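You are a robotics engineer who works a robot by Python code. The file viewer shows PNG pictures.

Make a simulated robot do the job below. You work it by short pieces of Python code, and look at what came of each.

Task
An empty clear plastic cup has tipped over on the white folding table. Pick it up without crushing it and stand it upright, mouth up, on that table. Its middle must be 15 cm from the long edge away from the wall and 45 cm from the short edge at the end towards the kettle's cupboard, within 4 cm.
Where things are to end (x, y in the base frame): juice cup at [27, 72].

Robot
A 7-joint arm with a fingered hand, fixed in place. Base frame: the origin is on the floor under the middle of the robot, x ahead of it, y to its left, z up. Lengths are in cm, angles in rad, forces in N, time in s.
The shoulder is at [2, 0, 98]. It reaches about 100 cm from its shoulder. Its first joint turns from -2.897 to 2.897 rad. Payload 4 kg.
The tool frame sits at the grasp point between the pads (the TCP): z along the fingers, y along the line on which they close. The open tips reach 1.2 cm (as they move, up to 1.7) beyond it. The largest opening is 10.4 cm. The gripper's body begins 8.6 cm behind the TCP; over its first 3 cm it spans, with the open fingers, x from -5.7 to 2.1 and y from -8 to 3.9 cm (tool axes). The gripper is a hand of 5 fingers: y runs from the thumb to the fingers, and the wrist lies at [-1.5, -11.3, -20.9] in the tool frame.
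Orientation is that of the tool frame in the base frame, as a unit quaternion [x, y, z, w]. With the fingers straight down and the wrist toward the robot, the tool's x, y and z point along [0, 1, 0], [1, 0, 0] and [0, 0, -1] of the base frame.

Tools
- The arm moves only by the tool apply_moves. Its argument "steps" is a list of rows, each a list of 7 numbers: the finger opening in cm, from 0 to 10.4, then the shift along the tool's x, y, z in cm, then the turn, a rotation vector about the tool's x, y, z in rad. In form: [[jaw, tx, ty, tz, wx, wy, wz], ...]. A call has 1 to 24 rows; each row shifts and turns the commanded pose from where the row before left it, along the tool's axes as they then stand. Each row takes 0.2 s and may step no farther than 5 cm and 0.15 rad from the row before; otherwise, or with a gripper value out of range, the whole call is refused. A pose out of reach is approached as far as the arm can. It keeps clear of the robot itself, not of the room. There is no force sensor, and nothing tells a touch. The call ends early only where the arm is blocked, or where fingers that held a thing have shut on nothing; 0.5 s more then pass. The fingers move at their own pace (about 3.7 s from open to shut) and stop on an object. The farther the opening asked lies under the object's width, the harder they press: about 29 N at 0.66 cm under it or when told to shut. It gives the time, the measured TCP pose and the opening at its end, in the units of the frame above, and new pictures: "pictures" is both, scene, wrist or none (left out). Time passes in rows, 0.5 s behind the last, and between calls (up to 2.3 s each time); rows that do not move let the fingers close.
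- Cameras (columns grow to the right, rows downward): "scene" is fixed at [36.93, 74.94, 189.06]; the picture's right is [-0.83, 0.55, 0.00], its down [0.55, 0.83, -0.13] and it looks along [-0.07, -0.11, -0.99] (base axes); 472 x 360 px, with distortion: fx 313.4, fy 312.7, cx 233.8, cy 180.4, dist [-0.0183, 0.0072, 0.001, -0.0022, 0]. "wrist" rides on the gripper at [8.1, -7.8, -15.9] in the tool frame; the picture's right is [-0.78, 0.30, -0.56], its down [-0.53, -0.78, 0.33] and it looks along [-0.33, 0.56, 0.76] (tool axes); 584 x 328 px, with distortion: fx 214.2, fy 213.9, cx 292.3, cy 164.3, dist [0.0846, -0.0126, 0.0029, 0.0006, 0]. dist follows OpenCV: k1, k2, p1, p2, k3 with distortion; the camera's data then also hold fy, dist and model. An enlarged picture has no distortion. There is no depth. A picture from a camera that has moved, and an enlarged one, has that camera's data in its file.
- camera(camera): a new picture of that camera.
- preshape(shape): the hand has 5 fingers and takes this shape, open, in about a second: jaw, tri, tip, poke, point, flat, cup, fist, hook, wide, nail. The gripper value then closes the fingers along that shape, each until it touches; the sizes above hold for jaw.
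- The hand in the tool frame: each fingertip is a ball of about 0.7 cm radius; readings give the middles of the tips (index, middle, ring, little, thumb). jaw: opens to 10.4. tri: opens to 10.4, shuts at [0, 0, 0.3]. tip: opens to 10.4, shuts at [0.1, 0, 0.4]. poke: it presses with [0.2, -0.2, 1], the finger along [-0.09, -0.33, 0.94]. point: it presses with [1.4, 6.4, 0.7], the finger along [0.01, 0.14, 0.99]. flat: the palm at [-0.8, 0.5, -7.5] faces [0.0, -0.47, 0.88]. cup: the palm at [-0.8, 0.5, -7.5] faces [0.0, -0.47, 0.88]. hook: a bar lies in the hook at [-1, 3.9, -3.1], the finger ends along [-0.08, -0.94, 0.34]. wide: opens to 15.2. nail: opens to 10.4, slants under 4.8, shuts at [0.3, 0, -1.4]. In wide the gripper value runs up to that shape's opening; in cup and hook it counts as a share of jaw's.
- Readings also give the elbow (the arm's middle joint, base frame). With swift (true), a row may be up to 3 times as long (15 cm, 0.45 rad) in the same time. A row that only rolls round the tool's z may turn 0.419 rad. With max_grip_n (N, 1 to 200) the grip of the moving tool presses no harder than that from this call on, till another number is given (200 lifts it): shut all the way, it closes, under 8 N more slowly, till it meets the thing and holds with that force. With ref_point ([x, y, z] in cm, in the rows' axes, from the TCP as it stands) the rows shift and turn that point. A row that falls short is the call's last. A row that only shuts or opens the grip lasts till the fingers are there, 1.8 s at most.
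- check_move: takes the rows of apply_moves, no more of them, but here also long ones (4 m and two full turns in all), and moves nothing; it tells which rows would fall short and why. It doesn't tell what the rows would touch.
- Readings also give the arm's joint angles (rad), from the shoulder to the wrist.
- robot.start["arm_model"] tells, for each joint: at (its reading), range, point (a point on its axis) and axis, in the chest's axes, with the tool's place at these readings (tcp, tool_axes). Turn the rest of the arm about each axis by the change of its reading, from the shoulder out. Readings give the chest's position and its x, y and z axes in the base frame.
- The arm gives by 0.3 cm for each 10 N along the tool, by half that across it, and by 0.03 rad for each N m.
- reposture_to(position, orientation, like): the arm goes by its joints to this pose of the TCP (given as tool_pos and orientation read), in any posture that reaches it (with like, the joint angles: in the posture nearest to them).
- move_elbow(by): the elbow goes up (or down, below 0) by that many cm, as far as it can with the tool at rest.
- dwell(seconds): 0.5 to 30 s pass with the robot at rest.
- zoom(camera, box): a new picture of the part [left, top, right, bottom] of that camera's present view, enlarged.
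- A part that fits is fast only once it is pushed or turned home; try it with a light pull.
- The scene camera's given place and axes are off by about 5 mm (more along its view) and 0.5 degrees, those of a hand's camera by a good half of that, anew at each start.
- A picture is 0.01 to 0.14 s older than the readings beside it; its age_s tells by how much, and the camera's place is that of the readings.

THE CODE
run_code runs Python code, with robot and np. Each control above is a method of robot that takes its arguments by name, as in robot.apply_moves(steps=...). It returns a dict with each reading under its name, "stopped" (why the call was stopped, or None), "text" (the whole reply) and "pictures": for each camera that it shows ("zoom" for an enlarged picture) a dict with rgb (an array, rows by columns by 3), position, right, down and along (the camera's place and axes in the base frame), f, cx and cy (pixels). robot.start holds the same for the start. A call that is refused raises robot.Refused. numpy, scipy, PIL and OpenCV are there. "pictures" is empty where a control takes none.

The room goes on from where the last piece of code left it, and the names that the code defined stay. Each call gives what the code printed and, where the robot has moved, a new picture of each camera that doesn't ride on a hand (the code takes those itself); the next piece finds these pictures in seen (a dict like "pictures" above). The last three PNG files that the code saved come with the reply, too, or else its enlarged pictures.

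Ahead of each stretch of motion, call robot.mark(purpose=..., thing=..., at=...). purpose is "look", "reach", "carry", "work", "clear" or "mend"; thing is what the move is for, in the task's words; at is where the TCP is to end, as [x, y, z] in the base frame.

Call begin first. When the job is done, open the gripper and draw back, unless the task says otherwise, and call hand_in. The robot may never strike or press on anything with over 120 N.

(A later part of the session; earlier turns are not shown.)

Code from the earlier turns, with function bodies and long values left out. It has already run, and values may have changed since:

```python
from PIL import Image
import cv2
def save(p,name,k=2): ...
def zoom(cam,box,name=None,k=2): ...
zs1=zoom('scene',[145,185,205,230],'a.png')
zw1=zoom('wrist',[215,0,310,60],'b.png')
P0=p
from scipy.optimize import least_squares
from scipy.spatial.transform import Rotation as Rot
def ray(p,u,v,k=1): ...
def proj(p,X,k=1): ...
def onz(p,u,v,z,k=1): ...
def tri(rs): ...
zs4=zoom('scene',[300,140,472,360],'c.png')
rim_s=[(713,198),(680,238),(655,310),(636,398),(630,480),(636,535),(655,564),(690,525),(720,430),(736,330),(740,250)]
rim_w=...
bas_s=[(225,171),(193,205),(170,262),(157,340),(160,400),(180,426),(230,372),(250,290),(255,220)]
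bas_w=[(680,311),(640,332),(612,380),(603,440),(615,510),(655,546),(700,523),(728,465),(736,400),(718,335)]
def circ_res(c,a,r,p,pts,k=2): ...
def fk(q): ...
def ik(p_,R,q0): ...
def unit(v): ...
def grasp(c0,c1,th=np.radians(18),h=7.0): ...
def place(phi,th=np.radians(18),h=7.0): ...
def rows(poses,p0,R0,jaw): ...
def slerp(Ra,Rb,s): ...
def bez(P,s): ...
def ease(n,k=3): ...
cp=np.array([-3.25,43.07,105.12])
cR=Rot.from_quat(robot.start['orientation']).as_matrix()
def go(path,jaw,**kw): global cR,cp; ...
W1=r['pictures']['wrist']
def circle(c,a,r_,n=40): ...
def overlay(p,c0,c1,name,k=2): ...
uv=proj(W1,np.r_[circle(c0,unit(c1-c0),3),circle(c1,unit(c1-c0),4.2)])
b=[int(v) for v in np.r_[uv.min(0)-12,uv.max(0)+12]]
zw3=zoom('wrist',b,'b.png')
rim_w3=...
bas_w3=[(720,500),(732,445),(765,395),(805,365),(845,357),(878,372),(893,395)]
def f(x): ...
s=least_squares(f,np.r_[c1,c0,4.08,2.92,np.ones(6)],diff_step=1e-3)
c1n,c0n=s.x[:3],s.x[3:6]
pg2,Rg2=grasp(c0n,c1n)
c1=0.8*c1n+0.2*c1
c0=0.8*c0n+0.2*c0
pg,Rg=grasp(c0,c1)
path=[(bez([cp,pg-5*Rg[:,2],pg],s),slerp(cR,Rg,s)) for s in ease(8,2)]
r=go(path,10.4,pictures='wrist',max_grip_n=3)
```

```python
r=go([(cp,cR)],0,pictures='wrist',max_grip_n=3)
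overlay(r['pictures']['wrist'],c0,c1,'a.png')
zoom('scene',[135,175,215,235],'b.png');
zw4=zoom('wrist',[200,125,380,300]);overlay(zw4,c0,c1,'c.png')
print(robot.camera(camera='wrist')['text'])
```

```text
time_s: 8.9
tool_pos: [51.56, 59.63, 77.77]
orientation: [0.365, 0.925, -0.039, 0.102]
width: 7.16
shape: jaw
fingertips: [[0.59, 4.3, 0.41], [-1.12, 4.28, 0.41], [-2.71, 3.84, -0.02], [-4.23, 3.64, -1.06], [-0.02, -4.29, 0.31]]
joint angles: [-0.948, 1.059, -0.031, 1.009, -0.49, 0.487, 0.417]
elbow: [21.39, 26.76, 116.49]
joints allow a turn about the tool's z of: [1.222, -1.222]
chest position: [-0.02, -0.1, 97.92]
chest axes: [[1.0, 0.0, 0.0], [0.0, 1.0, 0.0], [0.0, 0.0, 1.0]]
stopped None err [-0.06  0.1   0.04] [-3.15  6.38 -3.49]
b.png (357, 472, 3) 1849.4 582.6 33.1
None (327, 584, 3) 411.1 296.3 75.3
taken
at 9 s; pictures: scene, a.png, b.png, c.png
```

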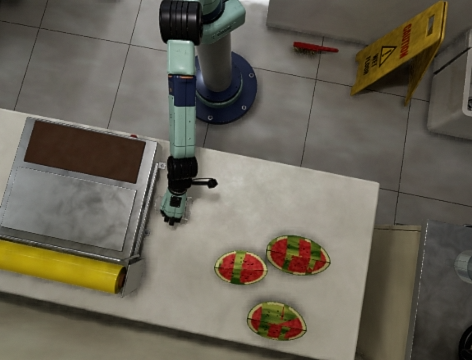

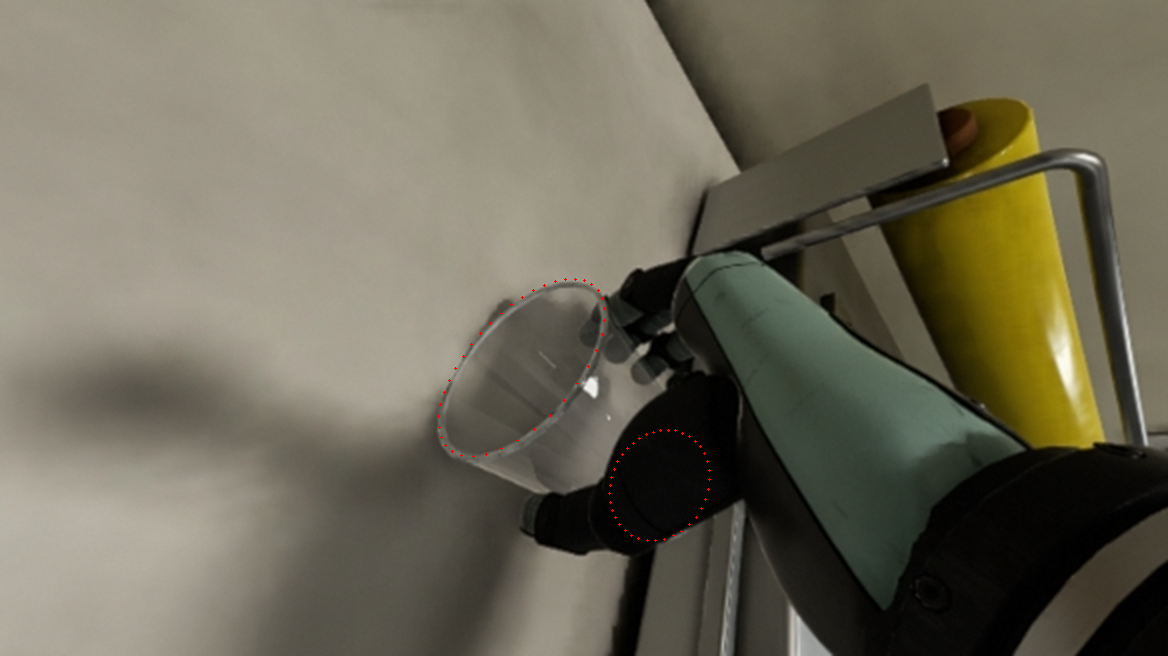

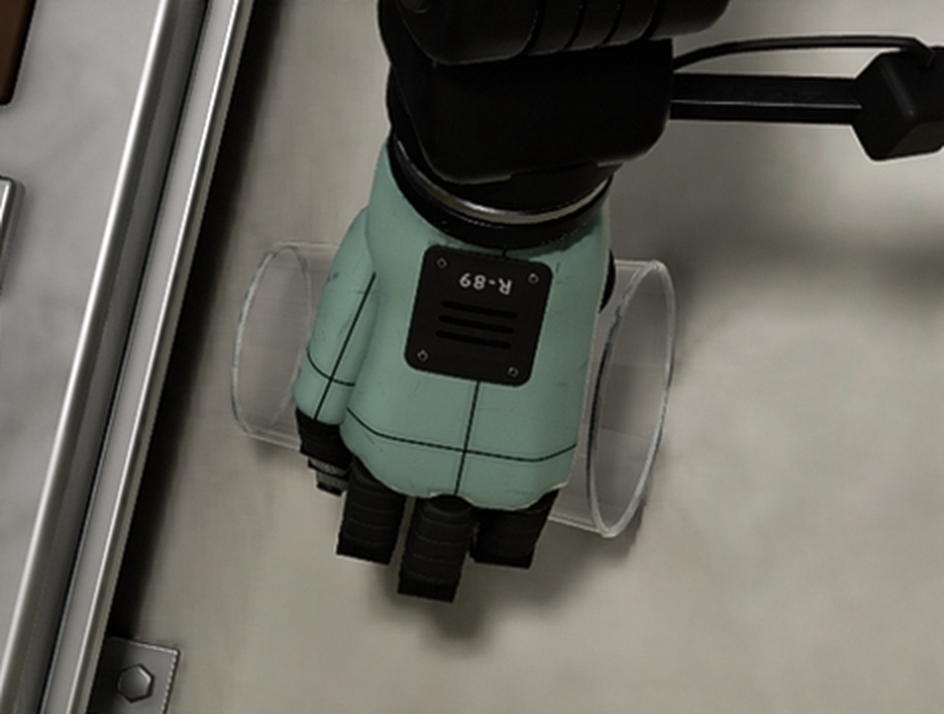

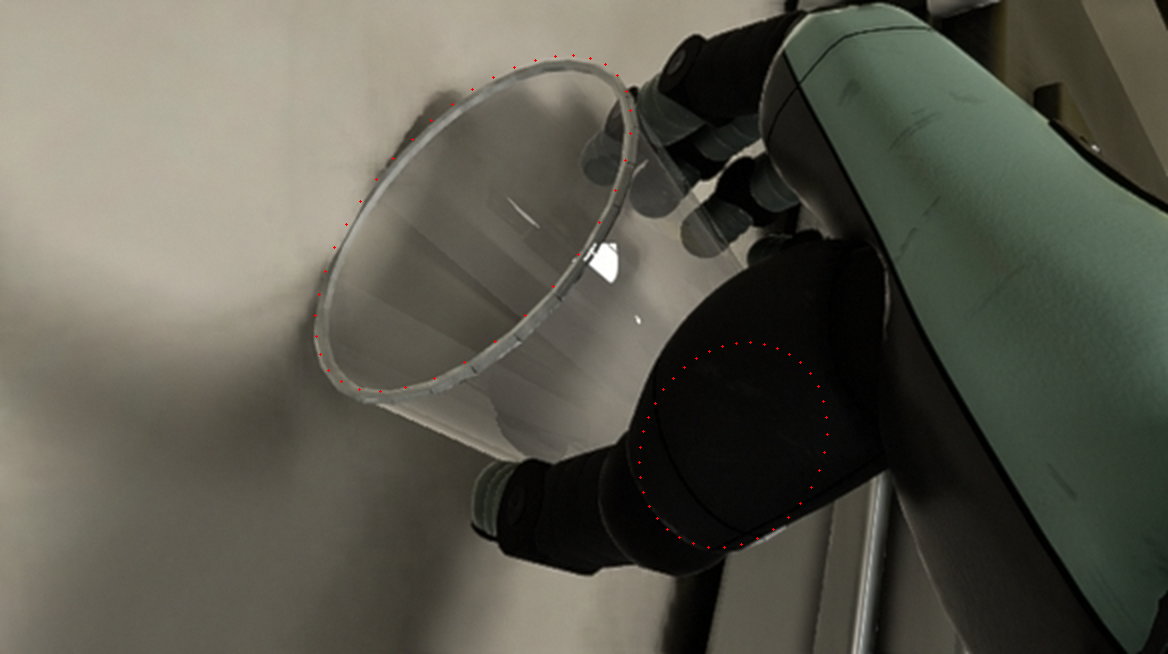

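```python
pp,Rp=place(np.radians(105))
t0=Rg.T@(c0-pg);t1=Rg.T@(c1-pg)
end=pp+[0,0,3]
sm=lambda s:(lambda t:t*t*(3-2*t))(np.clip(s,0,1))
ss=ease(24,4)
rs=np.r_[np.zeros(3),ease(20,3),1]
path=[(bez([cp,cp-14*Rg[:,2],end+[2,-1,9],end],s),slerp(Rg,Rp,t)) for s,t in zip(ss,rs)]
A=np.array(rows(path,cp,cR,0));print(np.linalg.norm(A[:,1:4],axis=1),np.linalg.norm(A[:,4:],axis=1))
UV=lambda X:np.array([(X[0]-X[1])/2**.5,(X[0]+X[1])/2**.5,X[2]])
q=np.array(r['joint angles'])
for p_,R in path[::2]+path[-1:]:
    q,e=ik(p_,R,q);print(UV(p_),'base',UV(p_+R@t0),'wrist',UV(p_+R@[-1.5,-11.3,-20.9]),q)
print(robot.check_move(steps=A.tolist())['text'])
```

```text
[0.42 0.82 1.21 1.58 1.94 1.92 1.92 1.93 1.94 1.95 1.94 1.92 1.89 1.84
 1.78 1.71 1.62 1.53 1.45 1.38 1.08 0.81 0.55 0.28] [0.   0.   0.   0.02 0.05 0.07 0.09 0.09 0.09 0.09 0.09 0.09 0.09 0.09
 0.09 0.09 0.09 0.09 0.09 0.09 0.07 0.05 0.02 0.  ]
[-5.7  78.59 78.14] base [ 1.27 78.8  77.51] wrist [-8.56 67.2  98.84] [-0.95  1.05 -0.04  1.01 -0.49  0.5   0.42]
[-6.35 78.49 80.06] base [ 0.62 78.7  79.43] wrist [ -9.21  67.1  100.76] [-0.96  1.03 -0.03  1.01 -0.49  0.53  0.41]
[-8.09 78.07 83.06] base [-1.17 78.16 82.  ] wrist [ -9.86  66.39 103.73] [-0.96  0.97  0.    1.03 -0.45  0.54  0.43]
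[-10.74  77.29  85.73] base [-4.06 77.12 83.65] wrist [ -9.99  64.86 106.02] [-0.94  0.9   0.04  1.09 -0.39  0.49  0.49]
[-13.9   76.26  87.7 ] base [-7.69 75.86 84.5 ] wrist [-10.44  62.86 107.07] [-0.93  0.84  0.08  1.18 -0.31  0.4   0.58]
[-17.37  75.08  88.98] base [-11.82  74.53  84.75] wrist [-11.45  60.63 106.94] [-0.94  0.79  0.1   1.27 -0.24  0.28  0.67]
[-20.93  73.83  89.57] base [-16.21  73.22  84.43] wrist [-12.87  58.28 105.69] [-0.97  0.76  0.1   1.36 -0.16  0.13  0.77]
[-24.34  72.61  89.49] base [-20.6   72.01  83.6 ] wrist [-14.56  55.94 103.38] [-1.01  0.76  0.1   1.44 -0.07 -0.04  0.86]
[-27.39  71.51  88.74] base [-24.73  71.01  82.28] wrist [-16.35  53.74 100.11] [-1.03  0.78  0.12  1.51  0.01 -0.23  0.93]
[-29.85  70.62  87.33] base [-28.35  70.29  80.5 ] wrist [-18.07  51.81  95.95] [-1.03  0.84  0.17  1.56  0.07 -0.44  1.  ]
[-31.38  70.06  85.5 ] base [-30.93  69.96  78.52] wrist [-19.38  50.43  91.62] [-1.03  0.92  0.23  1.58  0.08 -0.63  1.08]
[-31.89  69.89  84.27] base [-31.89  69.89  77.27] wrist [-19.93  49.93  89.3 ] [-1.02  0.96  0.25  1.57  0.08 -0.71  1.12]
[-31.96  69.86  84.  ] base [-31.96  69.86  77.  ] wrist [-20.    49.91  89.03] [-1.03  0.97  0.25  1.57  0.08 -0.72  1.12]
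every row is in reach
fingertips at the last pose, as now bent (base frame): [[30.8, 73.7, 84.5], [30.9, 73.2, 82.9], [30.7, 72.3, 81.5], [30.8, 70.7, 80.4], [22.5, 71.2, 84.0]]
at 9 s; pictures: scene
```

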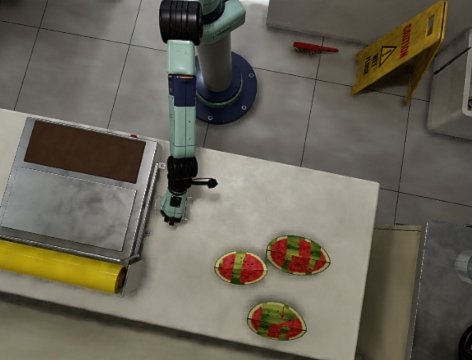

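```python
robot.mark(purpose='carry',thing='clear plastic cup',at=[float(v) for v in pp])
r=go(path,0,pictures='wrist')
def cur(r): return np.array(r['tool_pos']),Rot.from_quat(r['orientation']).as_matrix()
p_,R=cur(r);e0,e1=p_+R@t0,p_+R@t1
W5=r['pictures']['wrist'];overlay(W5,e0,e1,'a.png')
uv=proj(P0,(e0+e1)/2)[0];bs=[int(uv[0]-36),int(uv[1]-30),int(uv[0]+36),int(uv[1]+24)]
zs5=zoom('scene',bs,'b.png');
zw5=zoom('wrist',[200,125,380,300]);overlay(zw5,e0,e1,'c.png')
```

```text
time_s: 14.1
tool_pos: [26.65, 72.09, 83.87]
orientation: [0.493, 0.639, 0.361, -0.467]
width: 6.93
shape: jaw
fingertips: [[0.59, 4.3, 0.41], [-1.2, 4.24, 0.33], [-2.71, 3.84, -0.02], [-4.23, 3.64, -1.06], [-0.02, -4.29, 0.31]]
joint angles: [-1.044, 0.97, 0.225, 1.569, 0.089, -0.717, 1.136]
elbow: [17.79, 27.07, 119.46]
joints allow a turn about the tool's z of: [3.316, -6.283]
chest position: [-0.02, -0.1, 97.92]
chest axes: [[1.0, 0.0, 0.0], [0.0, 1.0, 0.0], [0.0, 0.0, 1.0]]
stopped None err [-0.15  0.09 -0.13] [-5.91  6.29  0.96]
b.png (357, 472, 3) 2052.1 103.4 95.8
None (327, 584, 3) 411.1 296.3 75.3
at 14 s; pictures: scene, a.png, b.png, c.png
```

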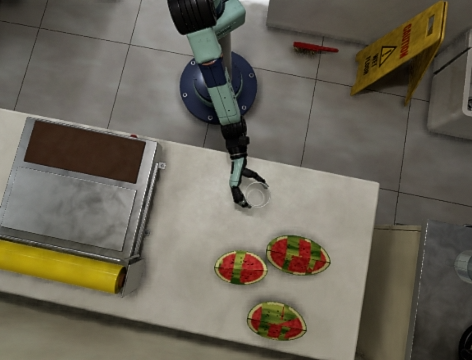

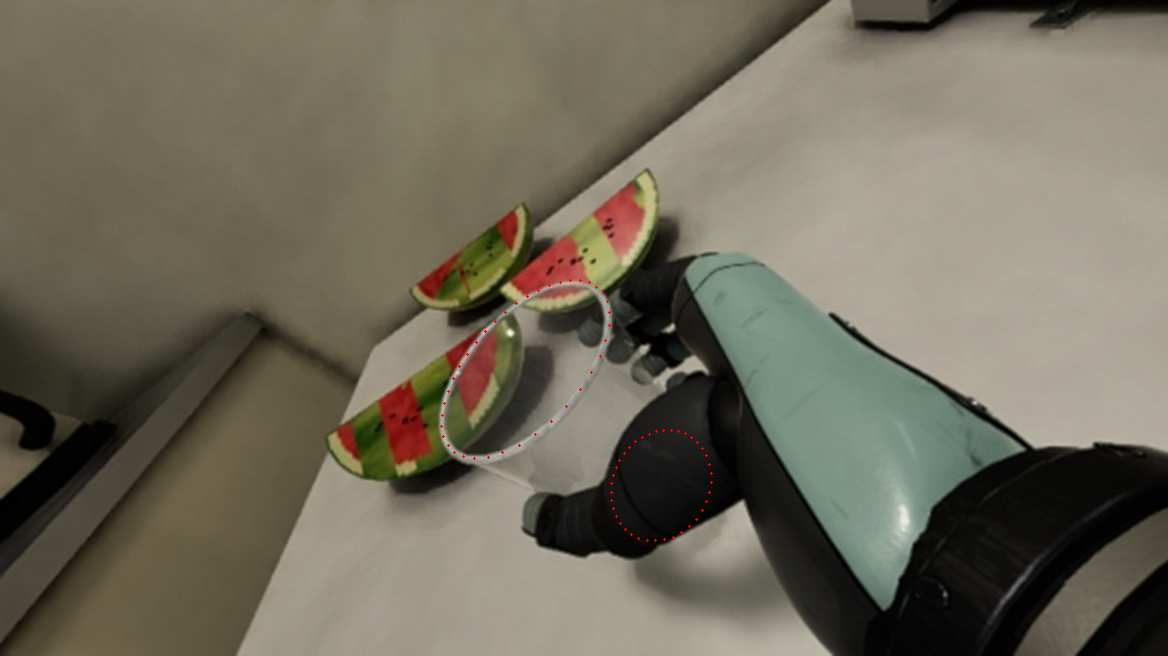

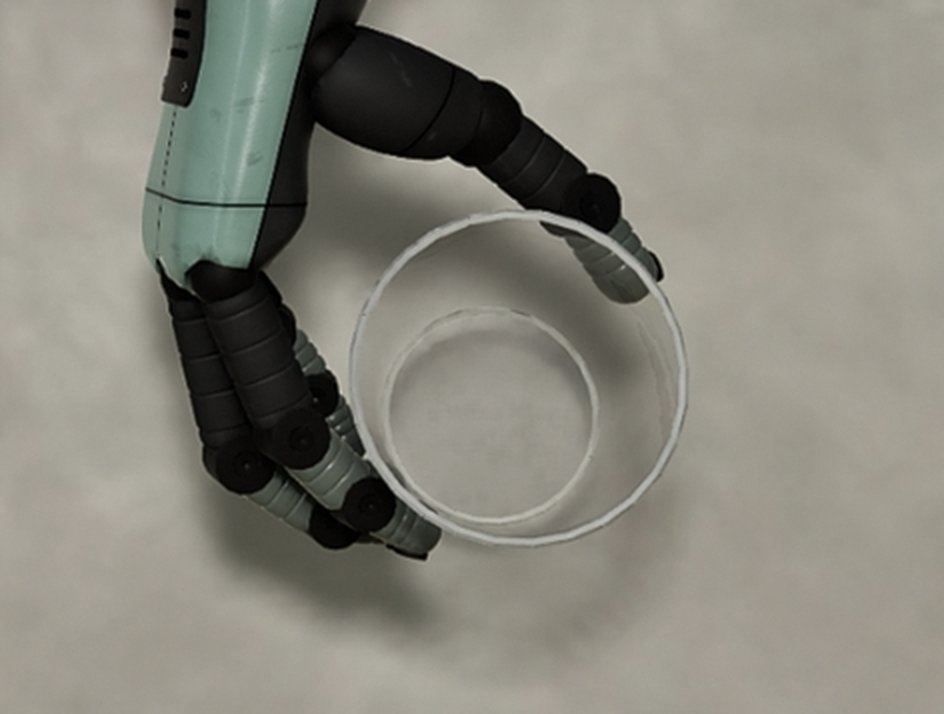

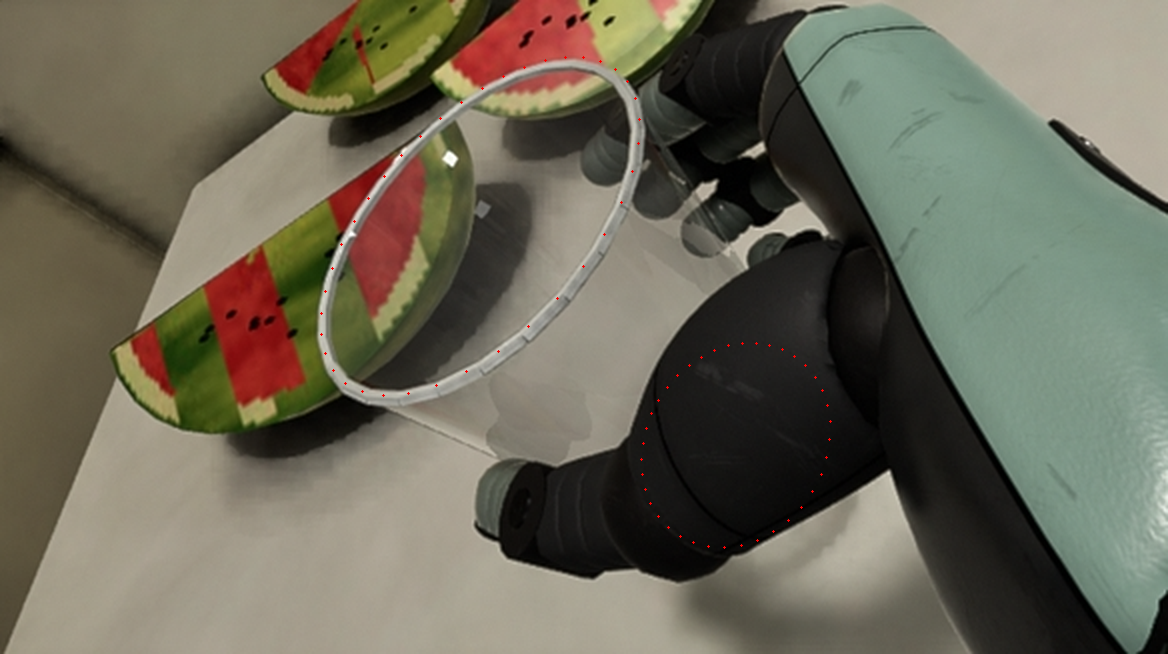

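```python
m1=onz(zs5,519,378,e1[2],2);m0=onz(zs5,490,417,e0[2],2)
print(m1,m0,e1,e0,'tilt',np.degrees(np.arccos(unit(m1-m0)[2])))
zw6=zoom('wrist',[480,0,584,50],'a.png')
print(proj(zw6,[[66.9,60.9,74.2],[66.8,62.33,73.8]],2))
```

```text
[25.91 72.26 88.13] [25.94 72.41 76.87] [26.65 72.06 88.13] [26.64 72.13 76.87] tilt 0.7557305763368274
a.png (327, 584, 3) 1402.3 -1138.5 1006.3
[[601.1   82.95]
 [424.78 178.23]]
at 14 s; pictures: a.png
```

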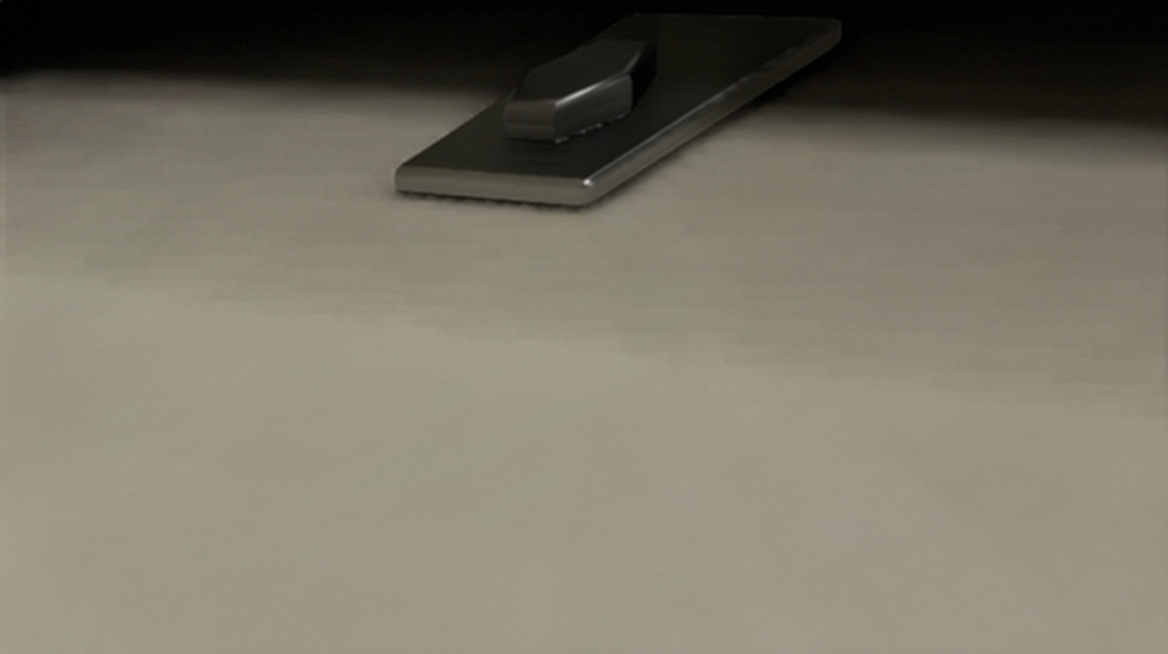

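```python
tgt=cp+[0.2,-0.05,-2.95]
robot.mark(purpose='carry',thing='clear plastic cup',at=[float(v) for v in tgt])
path=[(cp+(tgt-cp)*s,cR) for s in [0.17,0.45,0.7,0.86,0.95,1]]
r=go(path,0)
p_,R=cur(r);e0,e1=p_+R@t0,p_+R@t1
zs6=zoom('scene',bs,'b.png');
zw7=zoom('wrist',[200,125,380,300]);overlay(zw7,e0,e1,'c.png')
g=lambda p:cv2.cvtColor(p['rgb'],cv2.COLOR_RGB2GRAY)
save({'rgb':np.dstack([g(zw5),g(zw7),g(zw7)])},'d.png')
```

```text
time_s: 15.6
tool_pos: [26.98, 72.07, 81.32]
orientation: [0.493, 0.639, 0.361, -0.467]
width: 6.94
shape: jaw
fingertips: [[0.59, 4.3, 0.41], [-1.2, 4.24, 0.33], [-2.71, 3.84, -0.02], [-4.23, 3.64, -1.06], [0.08, -4.24, 0.24]]
joint angles: [-1.035, 1.03, 0.229, 1.552, 0.063, -0.757, 1.143]
elbow: [18.96, 27.85, 117.89]
joints allow a turn about the tool's z of: [3.491, -6.283]
chest position: [-0.02, -0.11, 97.92]
chest axes: [[1.0, 0.0, 0.0], [0.0, 1.0, 0.0001], [0.0, -0.0001, 1.0]]
stopped None err [-0.02  0.12  0.27] [-5.91  6.29  0.96]
b.png (357, 472, 3) 2052.1 103.4 95.8
None (327, 584, 3) 411.1 296.3 75.3
at 16 s; pictures: scene, b.png, c.png, d.png
```

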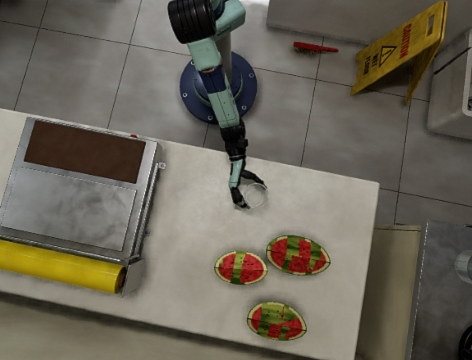

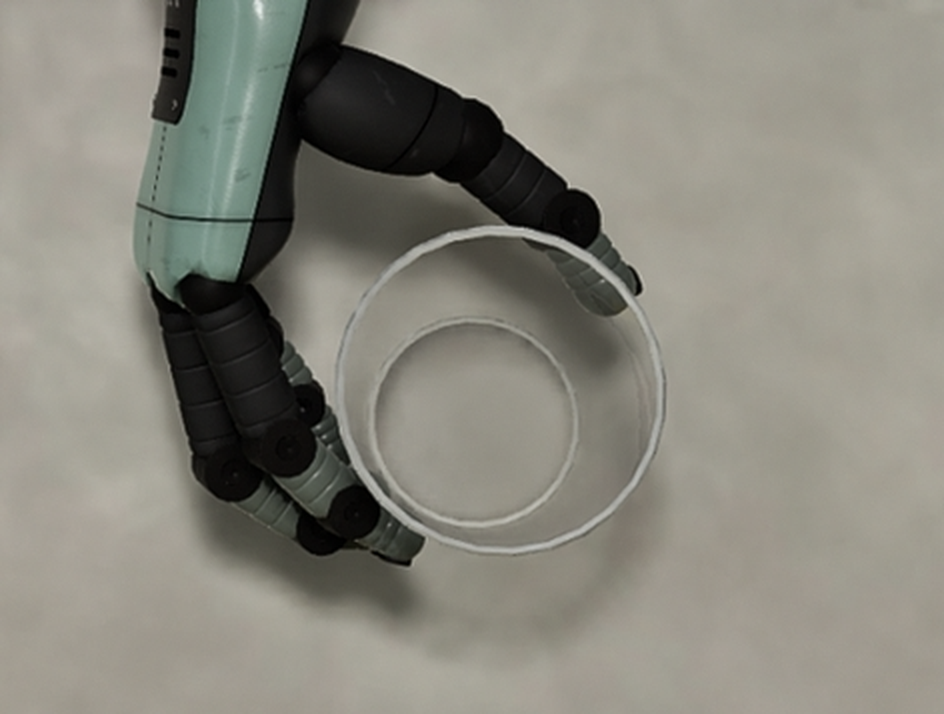

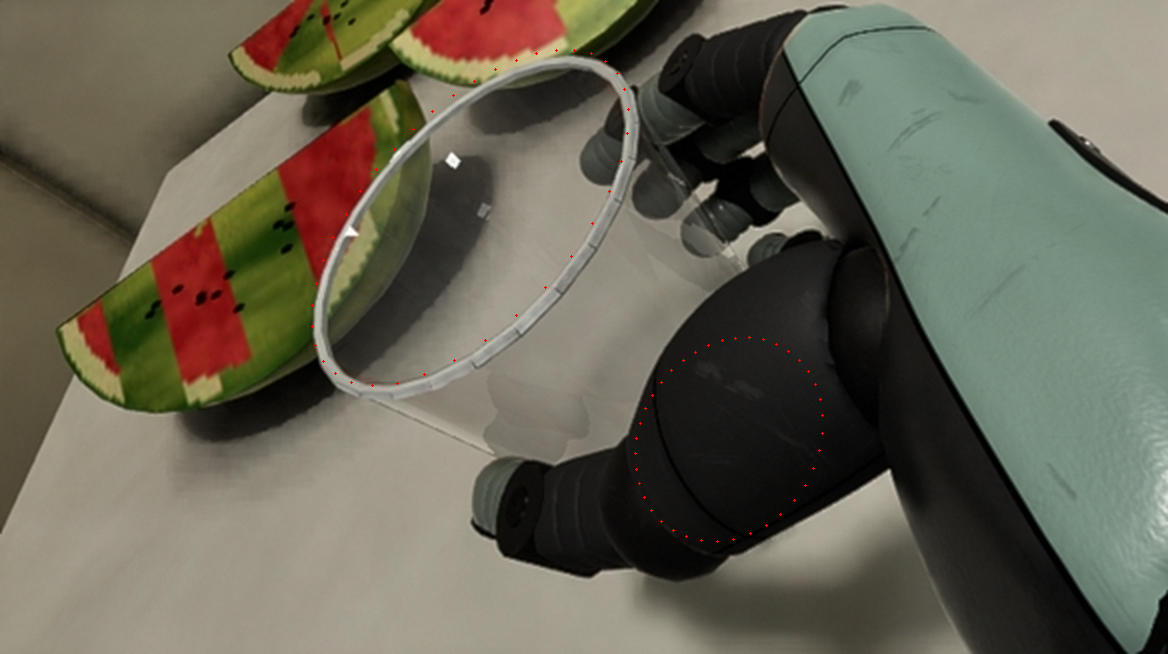

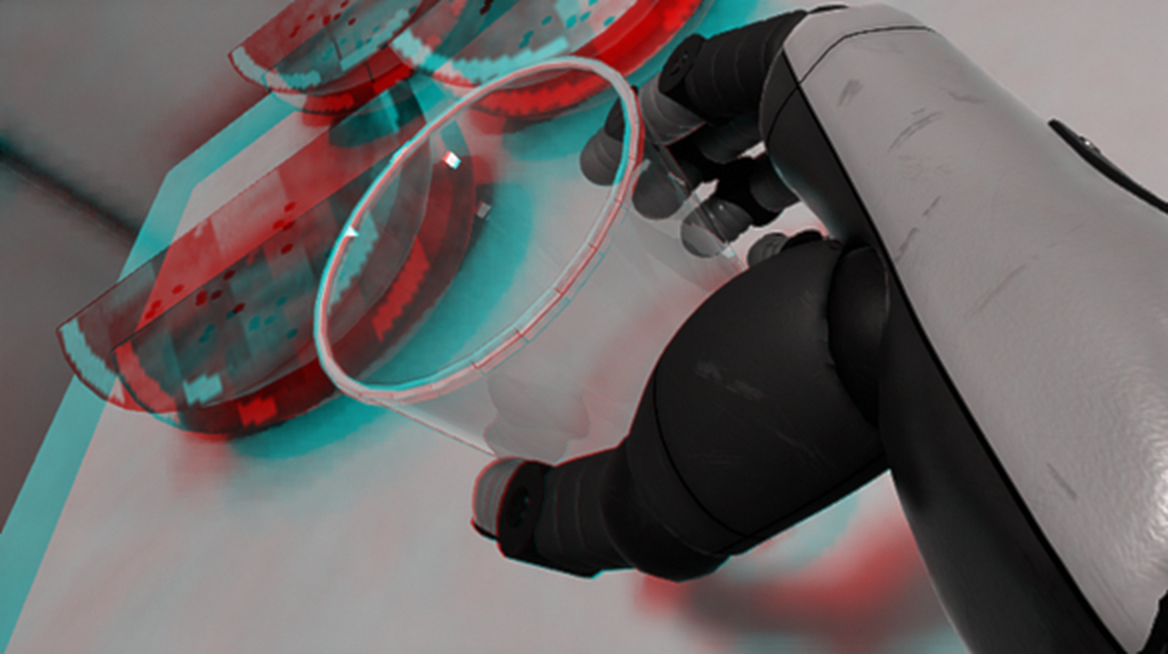

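```python
back=cp-13*cR[:,2]+[0,0,5]
path=[(bez([cp,cp-10*cR[:,2],back],s),cR) for s in ease(9,3)]
print(robot.check_move(steps=rows(path,cp,cR,10.4))['text'])
robot.mark(purpose='clear',thing='clear plastic cup',at=[float(v) for v in back])
r=go([(cp,cR)],10.4)
if r['width']>10:
    r=go(path,10.4,pictures='wrist')
    save(r['pictures']['wrist'],'a.png')
zs8=zoom('scene',bs,'b.png');
```

```text
every row is in reach
fingertips at the last pose, as now bent (base frame): [[34.2, 61.7, 90.6], [34.3, 61.2, 88.8], [34.1, 60.3, 87.5], [34.2, 58.7, 86.4], [25.9, 59.3, 90.1]]
time_s: 17.5
tool_pos: [26.99, 71.93, 81.2]
orientation: [0.493, 0.639, 0.361, -0.467]
width: 9.76
shape: jaw
fingertips: [[0.6, 5.71, 0.42], [-1.09, 5.8, 0.36], [-2.77, 6.04, 0.1], [-4.17, 5.41, -1.7], [-0.02, -6.04, 0.1]]
joint angles: [-1.037, 1.033, 0.229, 1.55, 0.063, -0.757, 1.143]
elbow: [18.79, 28.01, 117.65]
joints allow a turn about the tool's z of: [3.491, -6.283]
chest position: [-0.02, -0.1, 97.92]
chest axes: [[1.0, 0.0, 0.0], [0.0, 1.0, 0.0], [0.0, 0.0, 1.0]]
stopped None err [-0.01 -0.02  0.15] [-5.91  6.29  0.96]
b.png (357, 472, 3) 2052.1 103.4 95.8
at 18 s; pictures: scene, b.png
```

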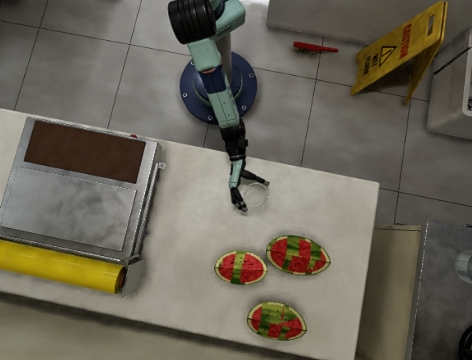

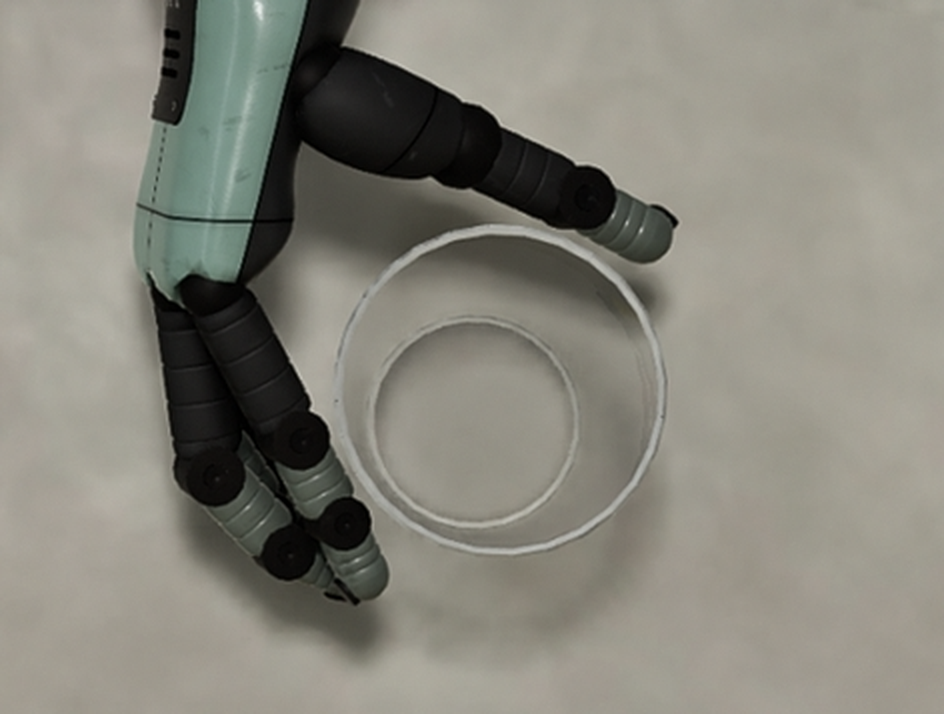

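```python
robot.mark(purpose='clear',thing='clear plastic cup',at=[float(v) for v in back])
r=go(path,10.4,pictures='wrist')
save(r['pictures']['wrist'],'a.png')
zs9=zoom('scene',bs,'b.png');
m=onz(zs9,473,421,74.1,2);print(m,onz(zs9,500,389,85.4,2))
A=onz(P0,0,324,74,3);B=onz(zs4,634,138,74,2);C=onz(zs4,556,712,74,2)
print('from long edge',abs(np.cross(unit(A-B),m-B)[2]),'from short edge',abs(np.cross(unit(C-B),m-B)[2]))
Pn=robot.camera(camera='scene')['pictures']['scene']
save({'rgb':np.dstack([g(P0),g(Pn),g(Pn)])},'d.png')
```

```text
time_s: 20.7
tool_pos: [30.16, 60.11, 90.15]
orientation: [0.493, 0.639, 0.361, -0.467]
width: 9.76
shape: jaw
fingertips: [[0.64, 5.66, 0.37], [-1.09, 5.8, 0.36], [-2.77, 6.04, 0.1], [-4.17, 5.41, -1.7], [-0.02, -6.04, 0.1]]
joint angles: [-0.831, 0.696, 0.25, 1.915, -0.133, -0.763, 1.288]
elbow: [18.21, 17.83, 127.2]
joints allow a turn about the tool's z of: [3.491, -6.283]
chest position: [-0.02, -0.1, 97.92]
chest axes: [[1.0, 0.0, 0.0], [0.0, 1.0, 0.0], [0.0, 0.0, 1.0]]
stopped None err [-0.04  0.1   0.08] [-5.91  6.29  0.96]
b.png (357, 472, 3) 2052.1 103.4 95.8
[26.13 72.17 74.1 ] [26.17 72.15 85.4 ]
from long edge 14.911604415844318 from short edge 44.79779963036889
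at 22 s; pictures: scene, a.png, b.png, d.png
```

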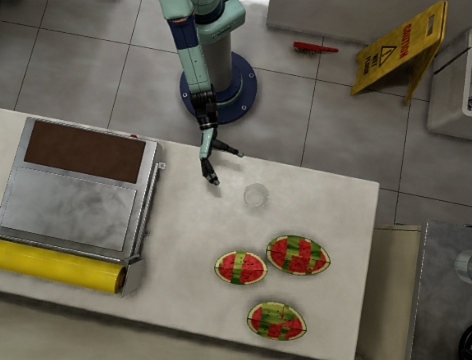

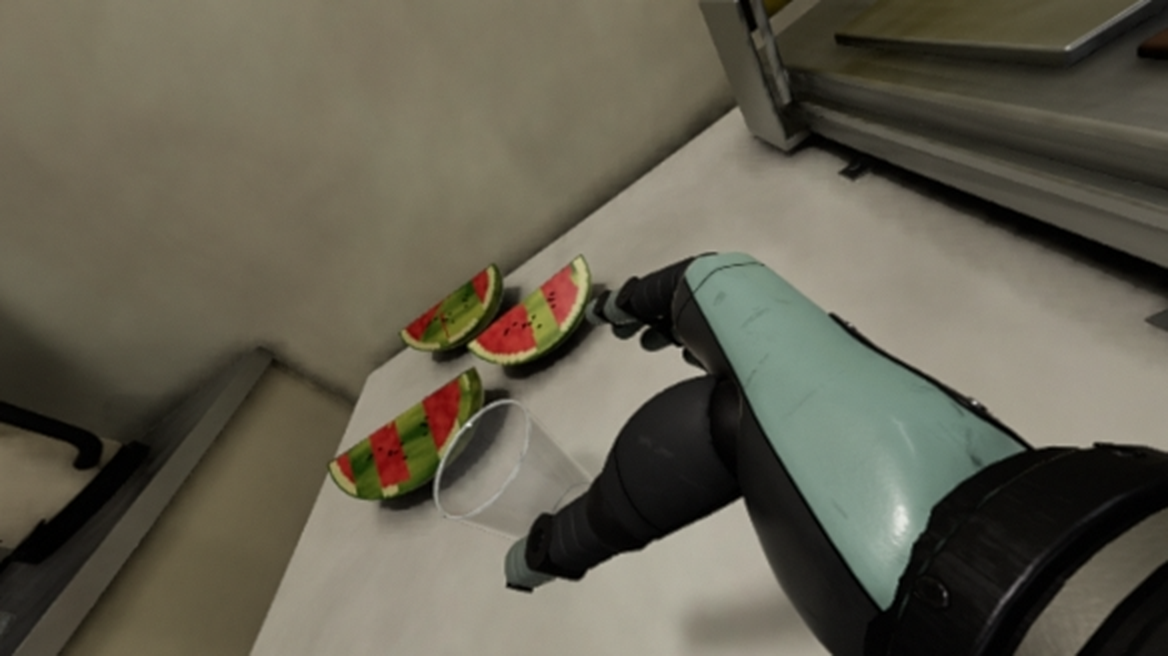

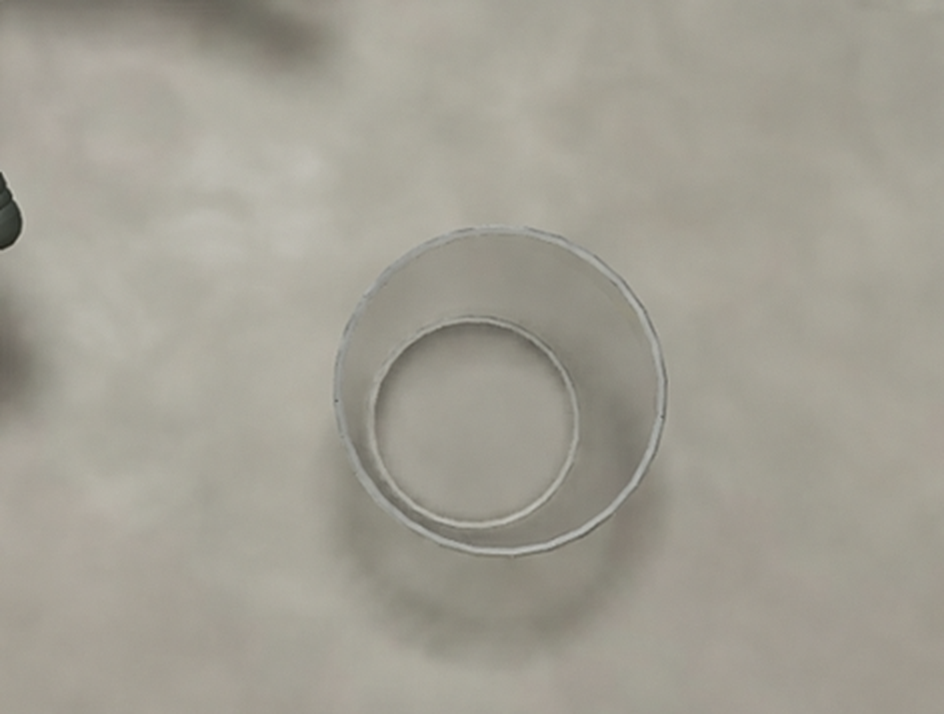

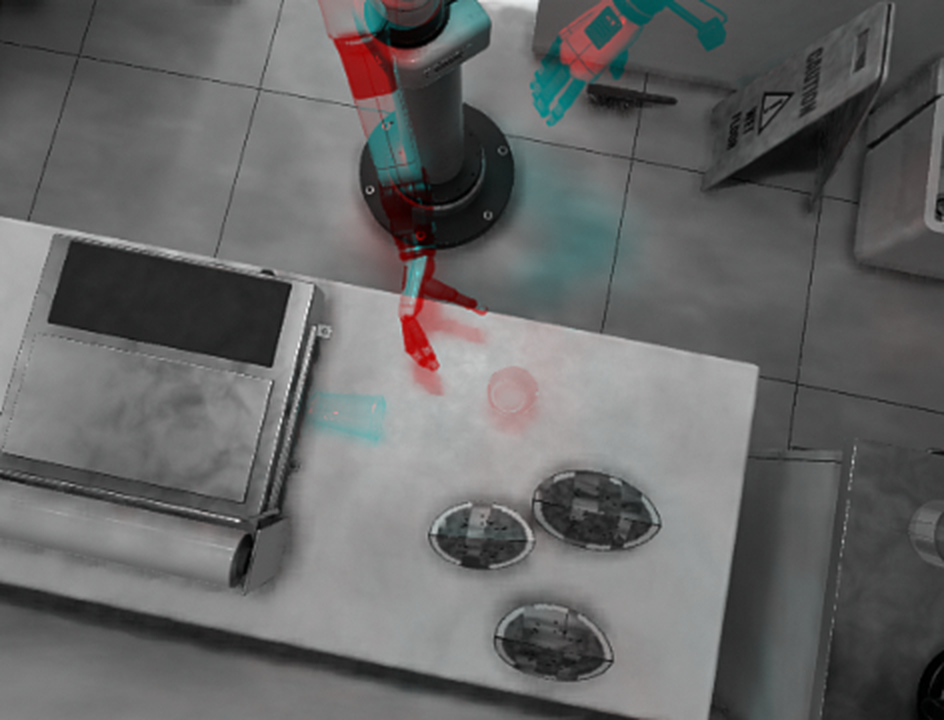

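Request:
hand_in()

```text
Handed in.
```

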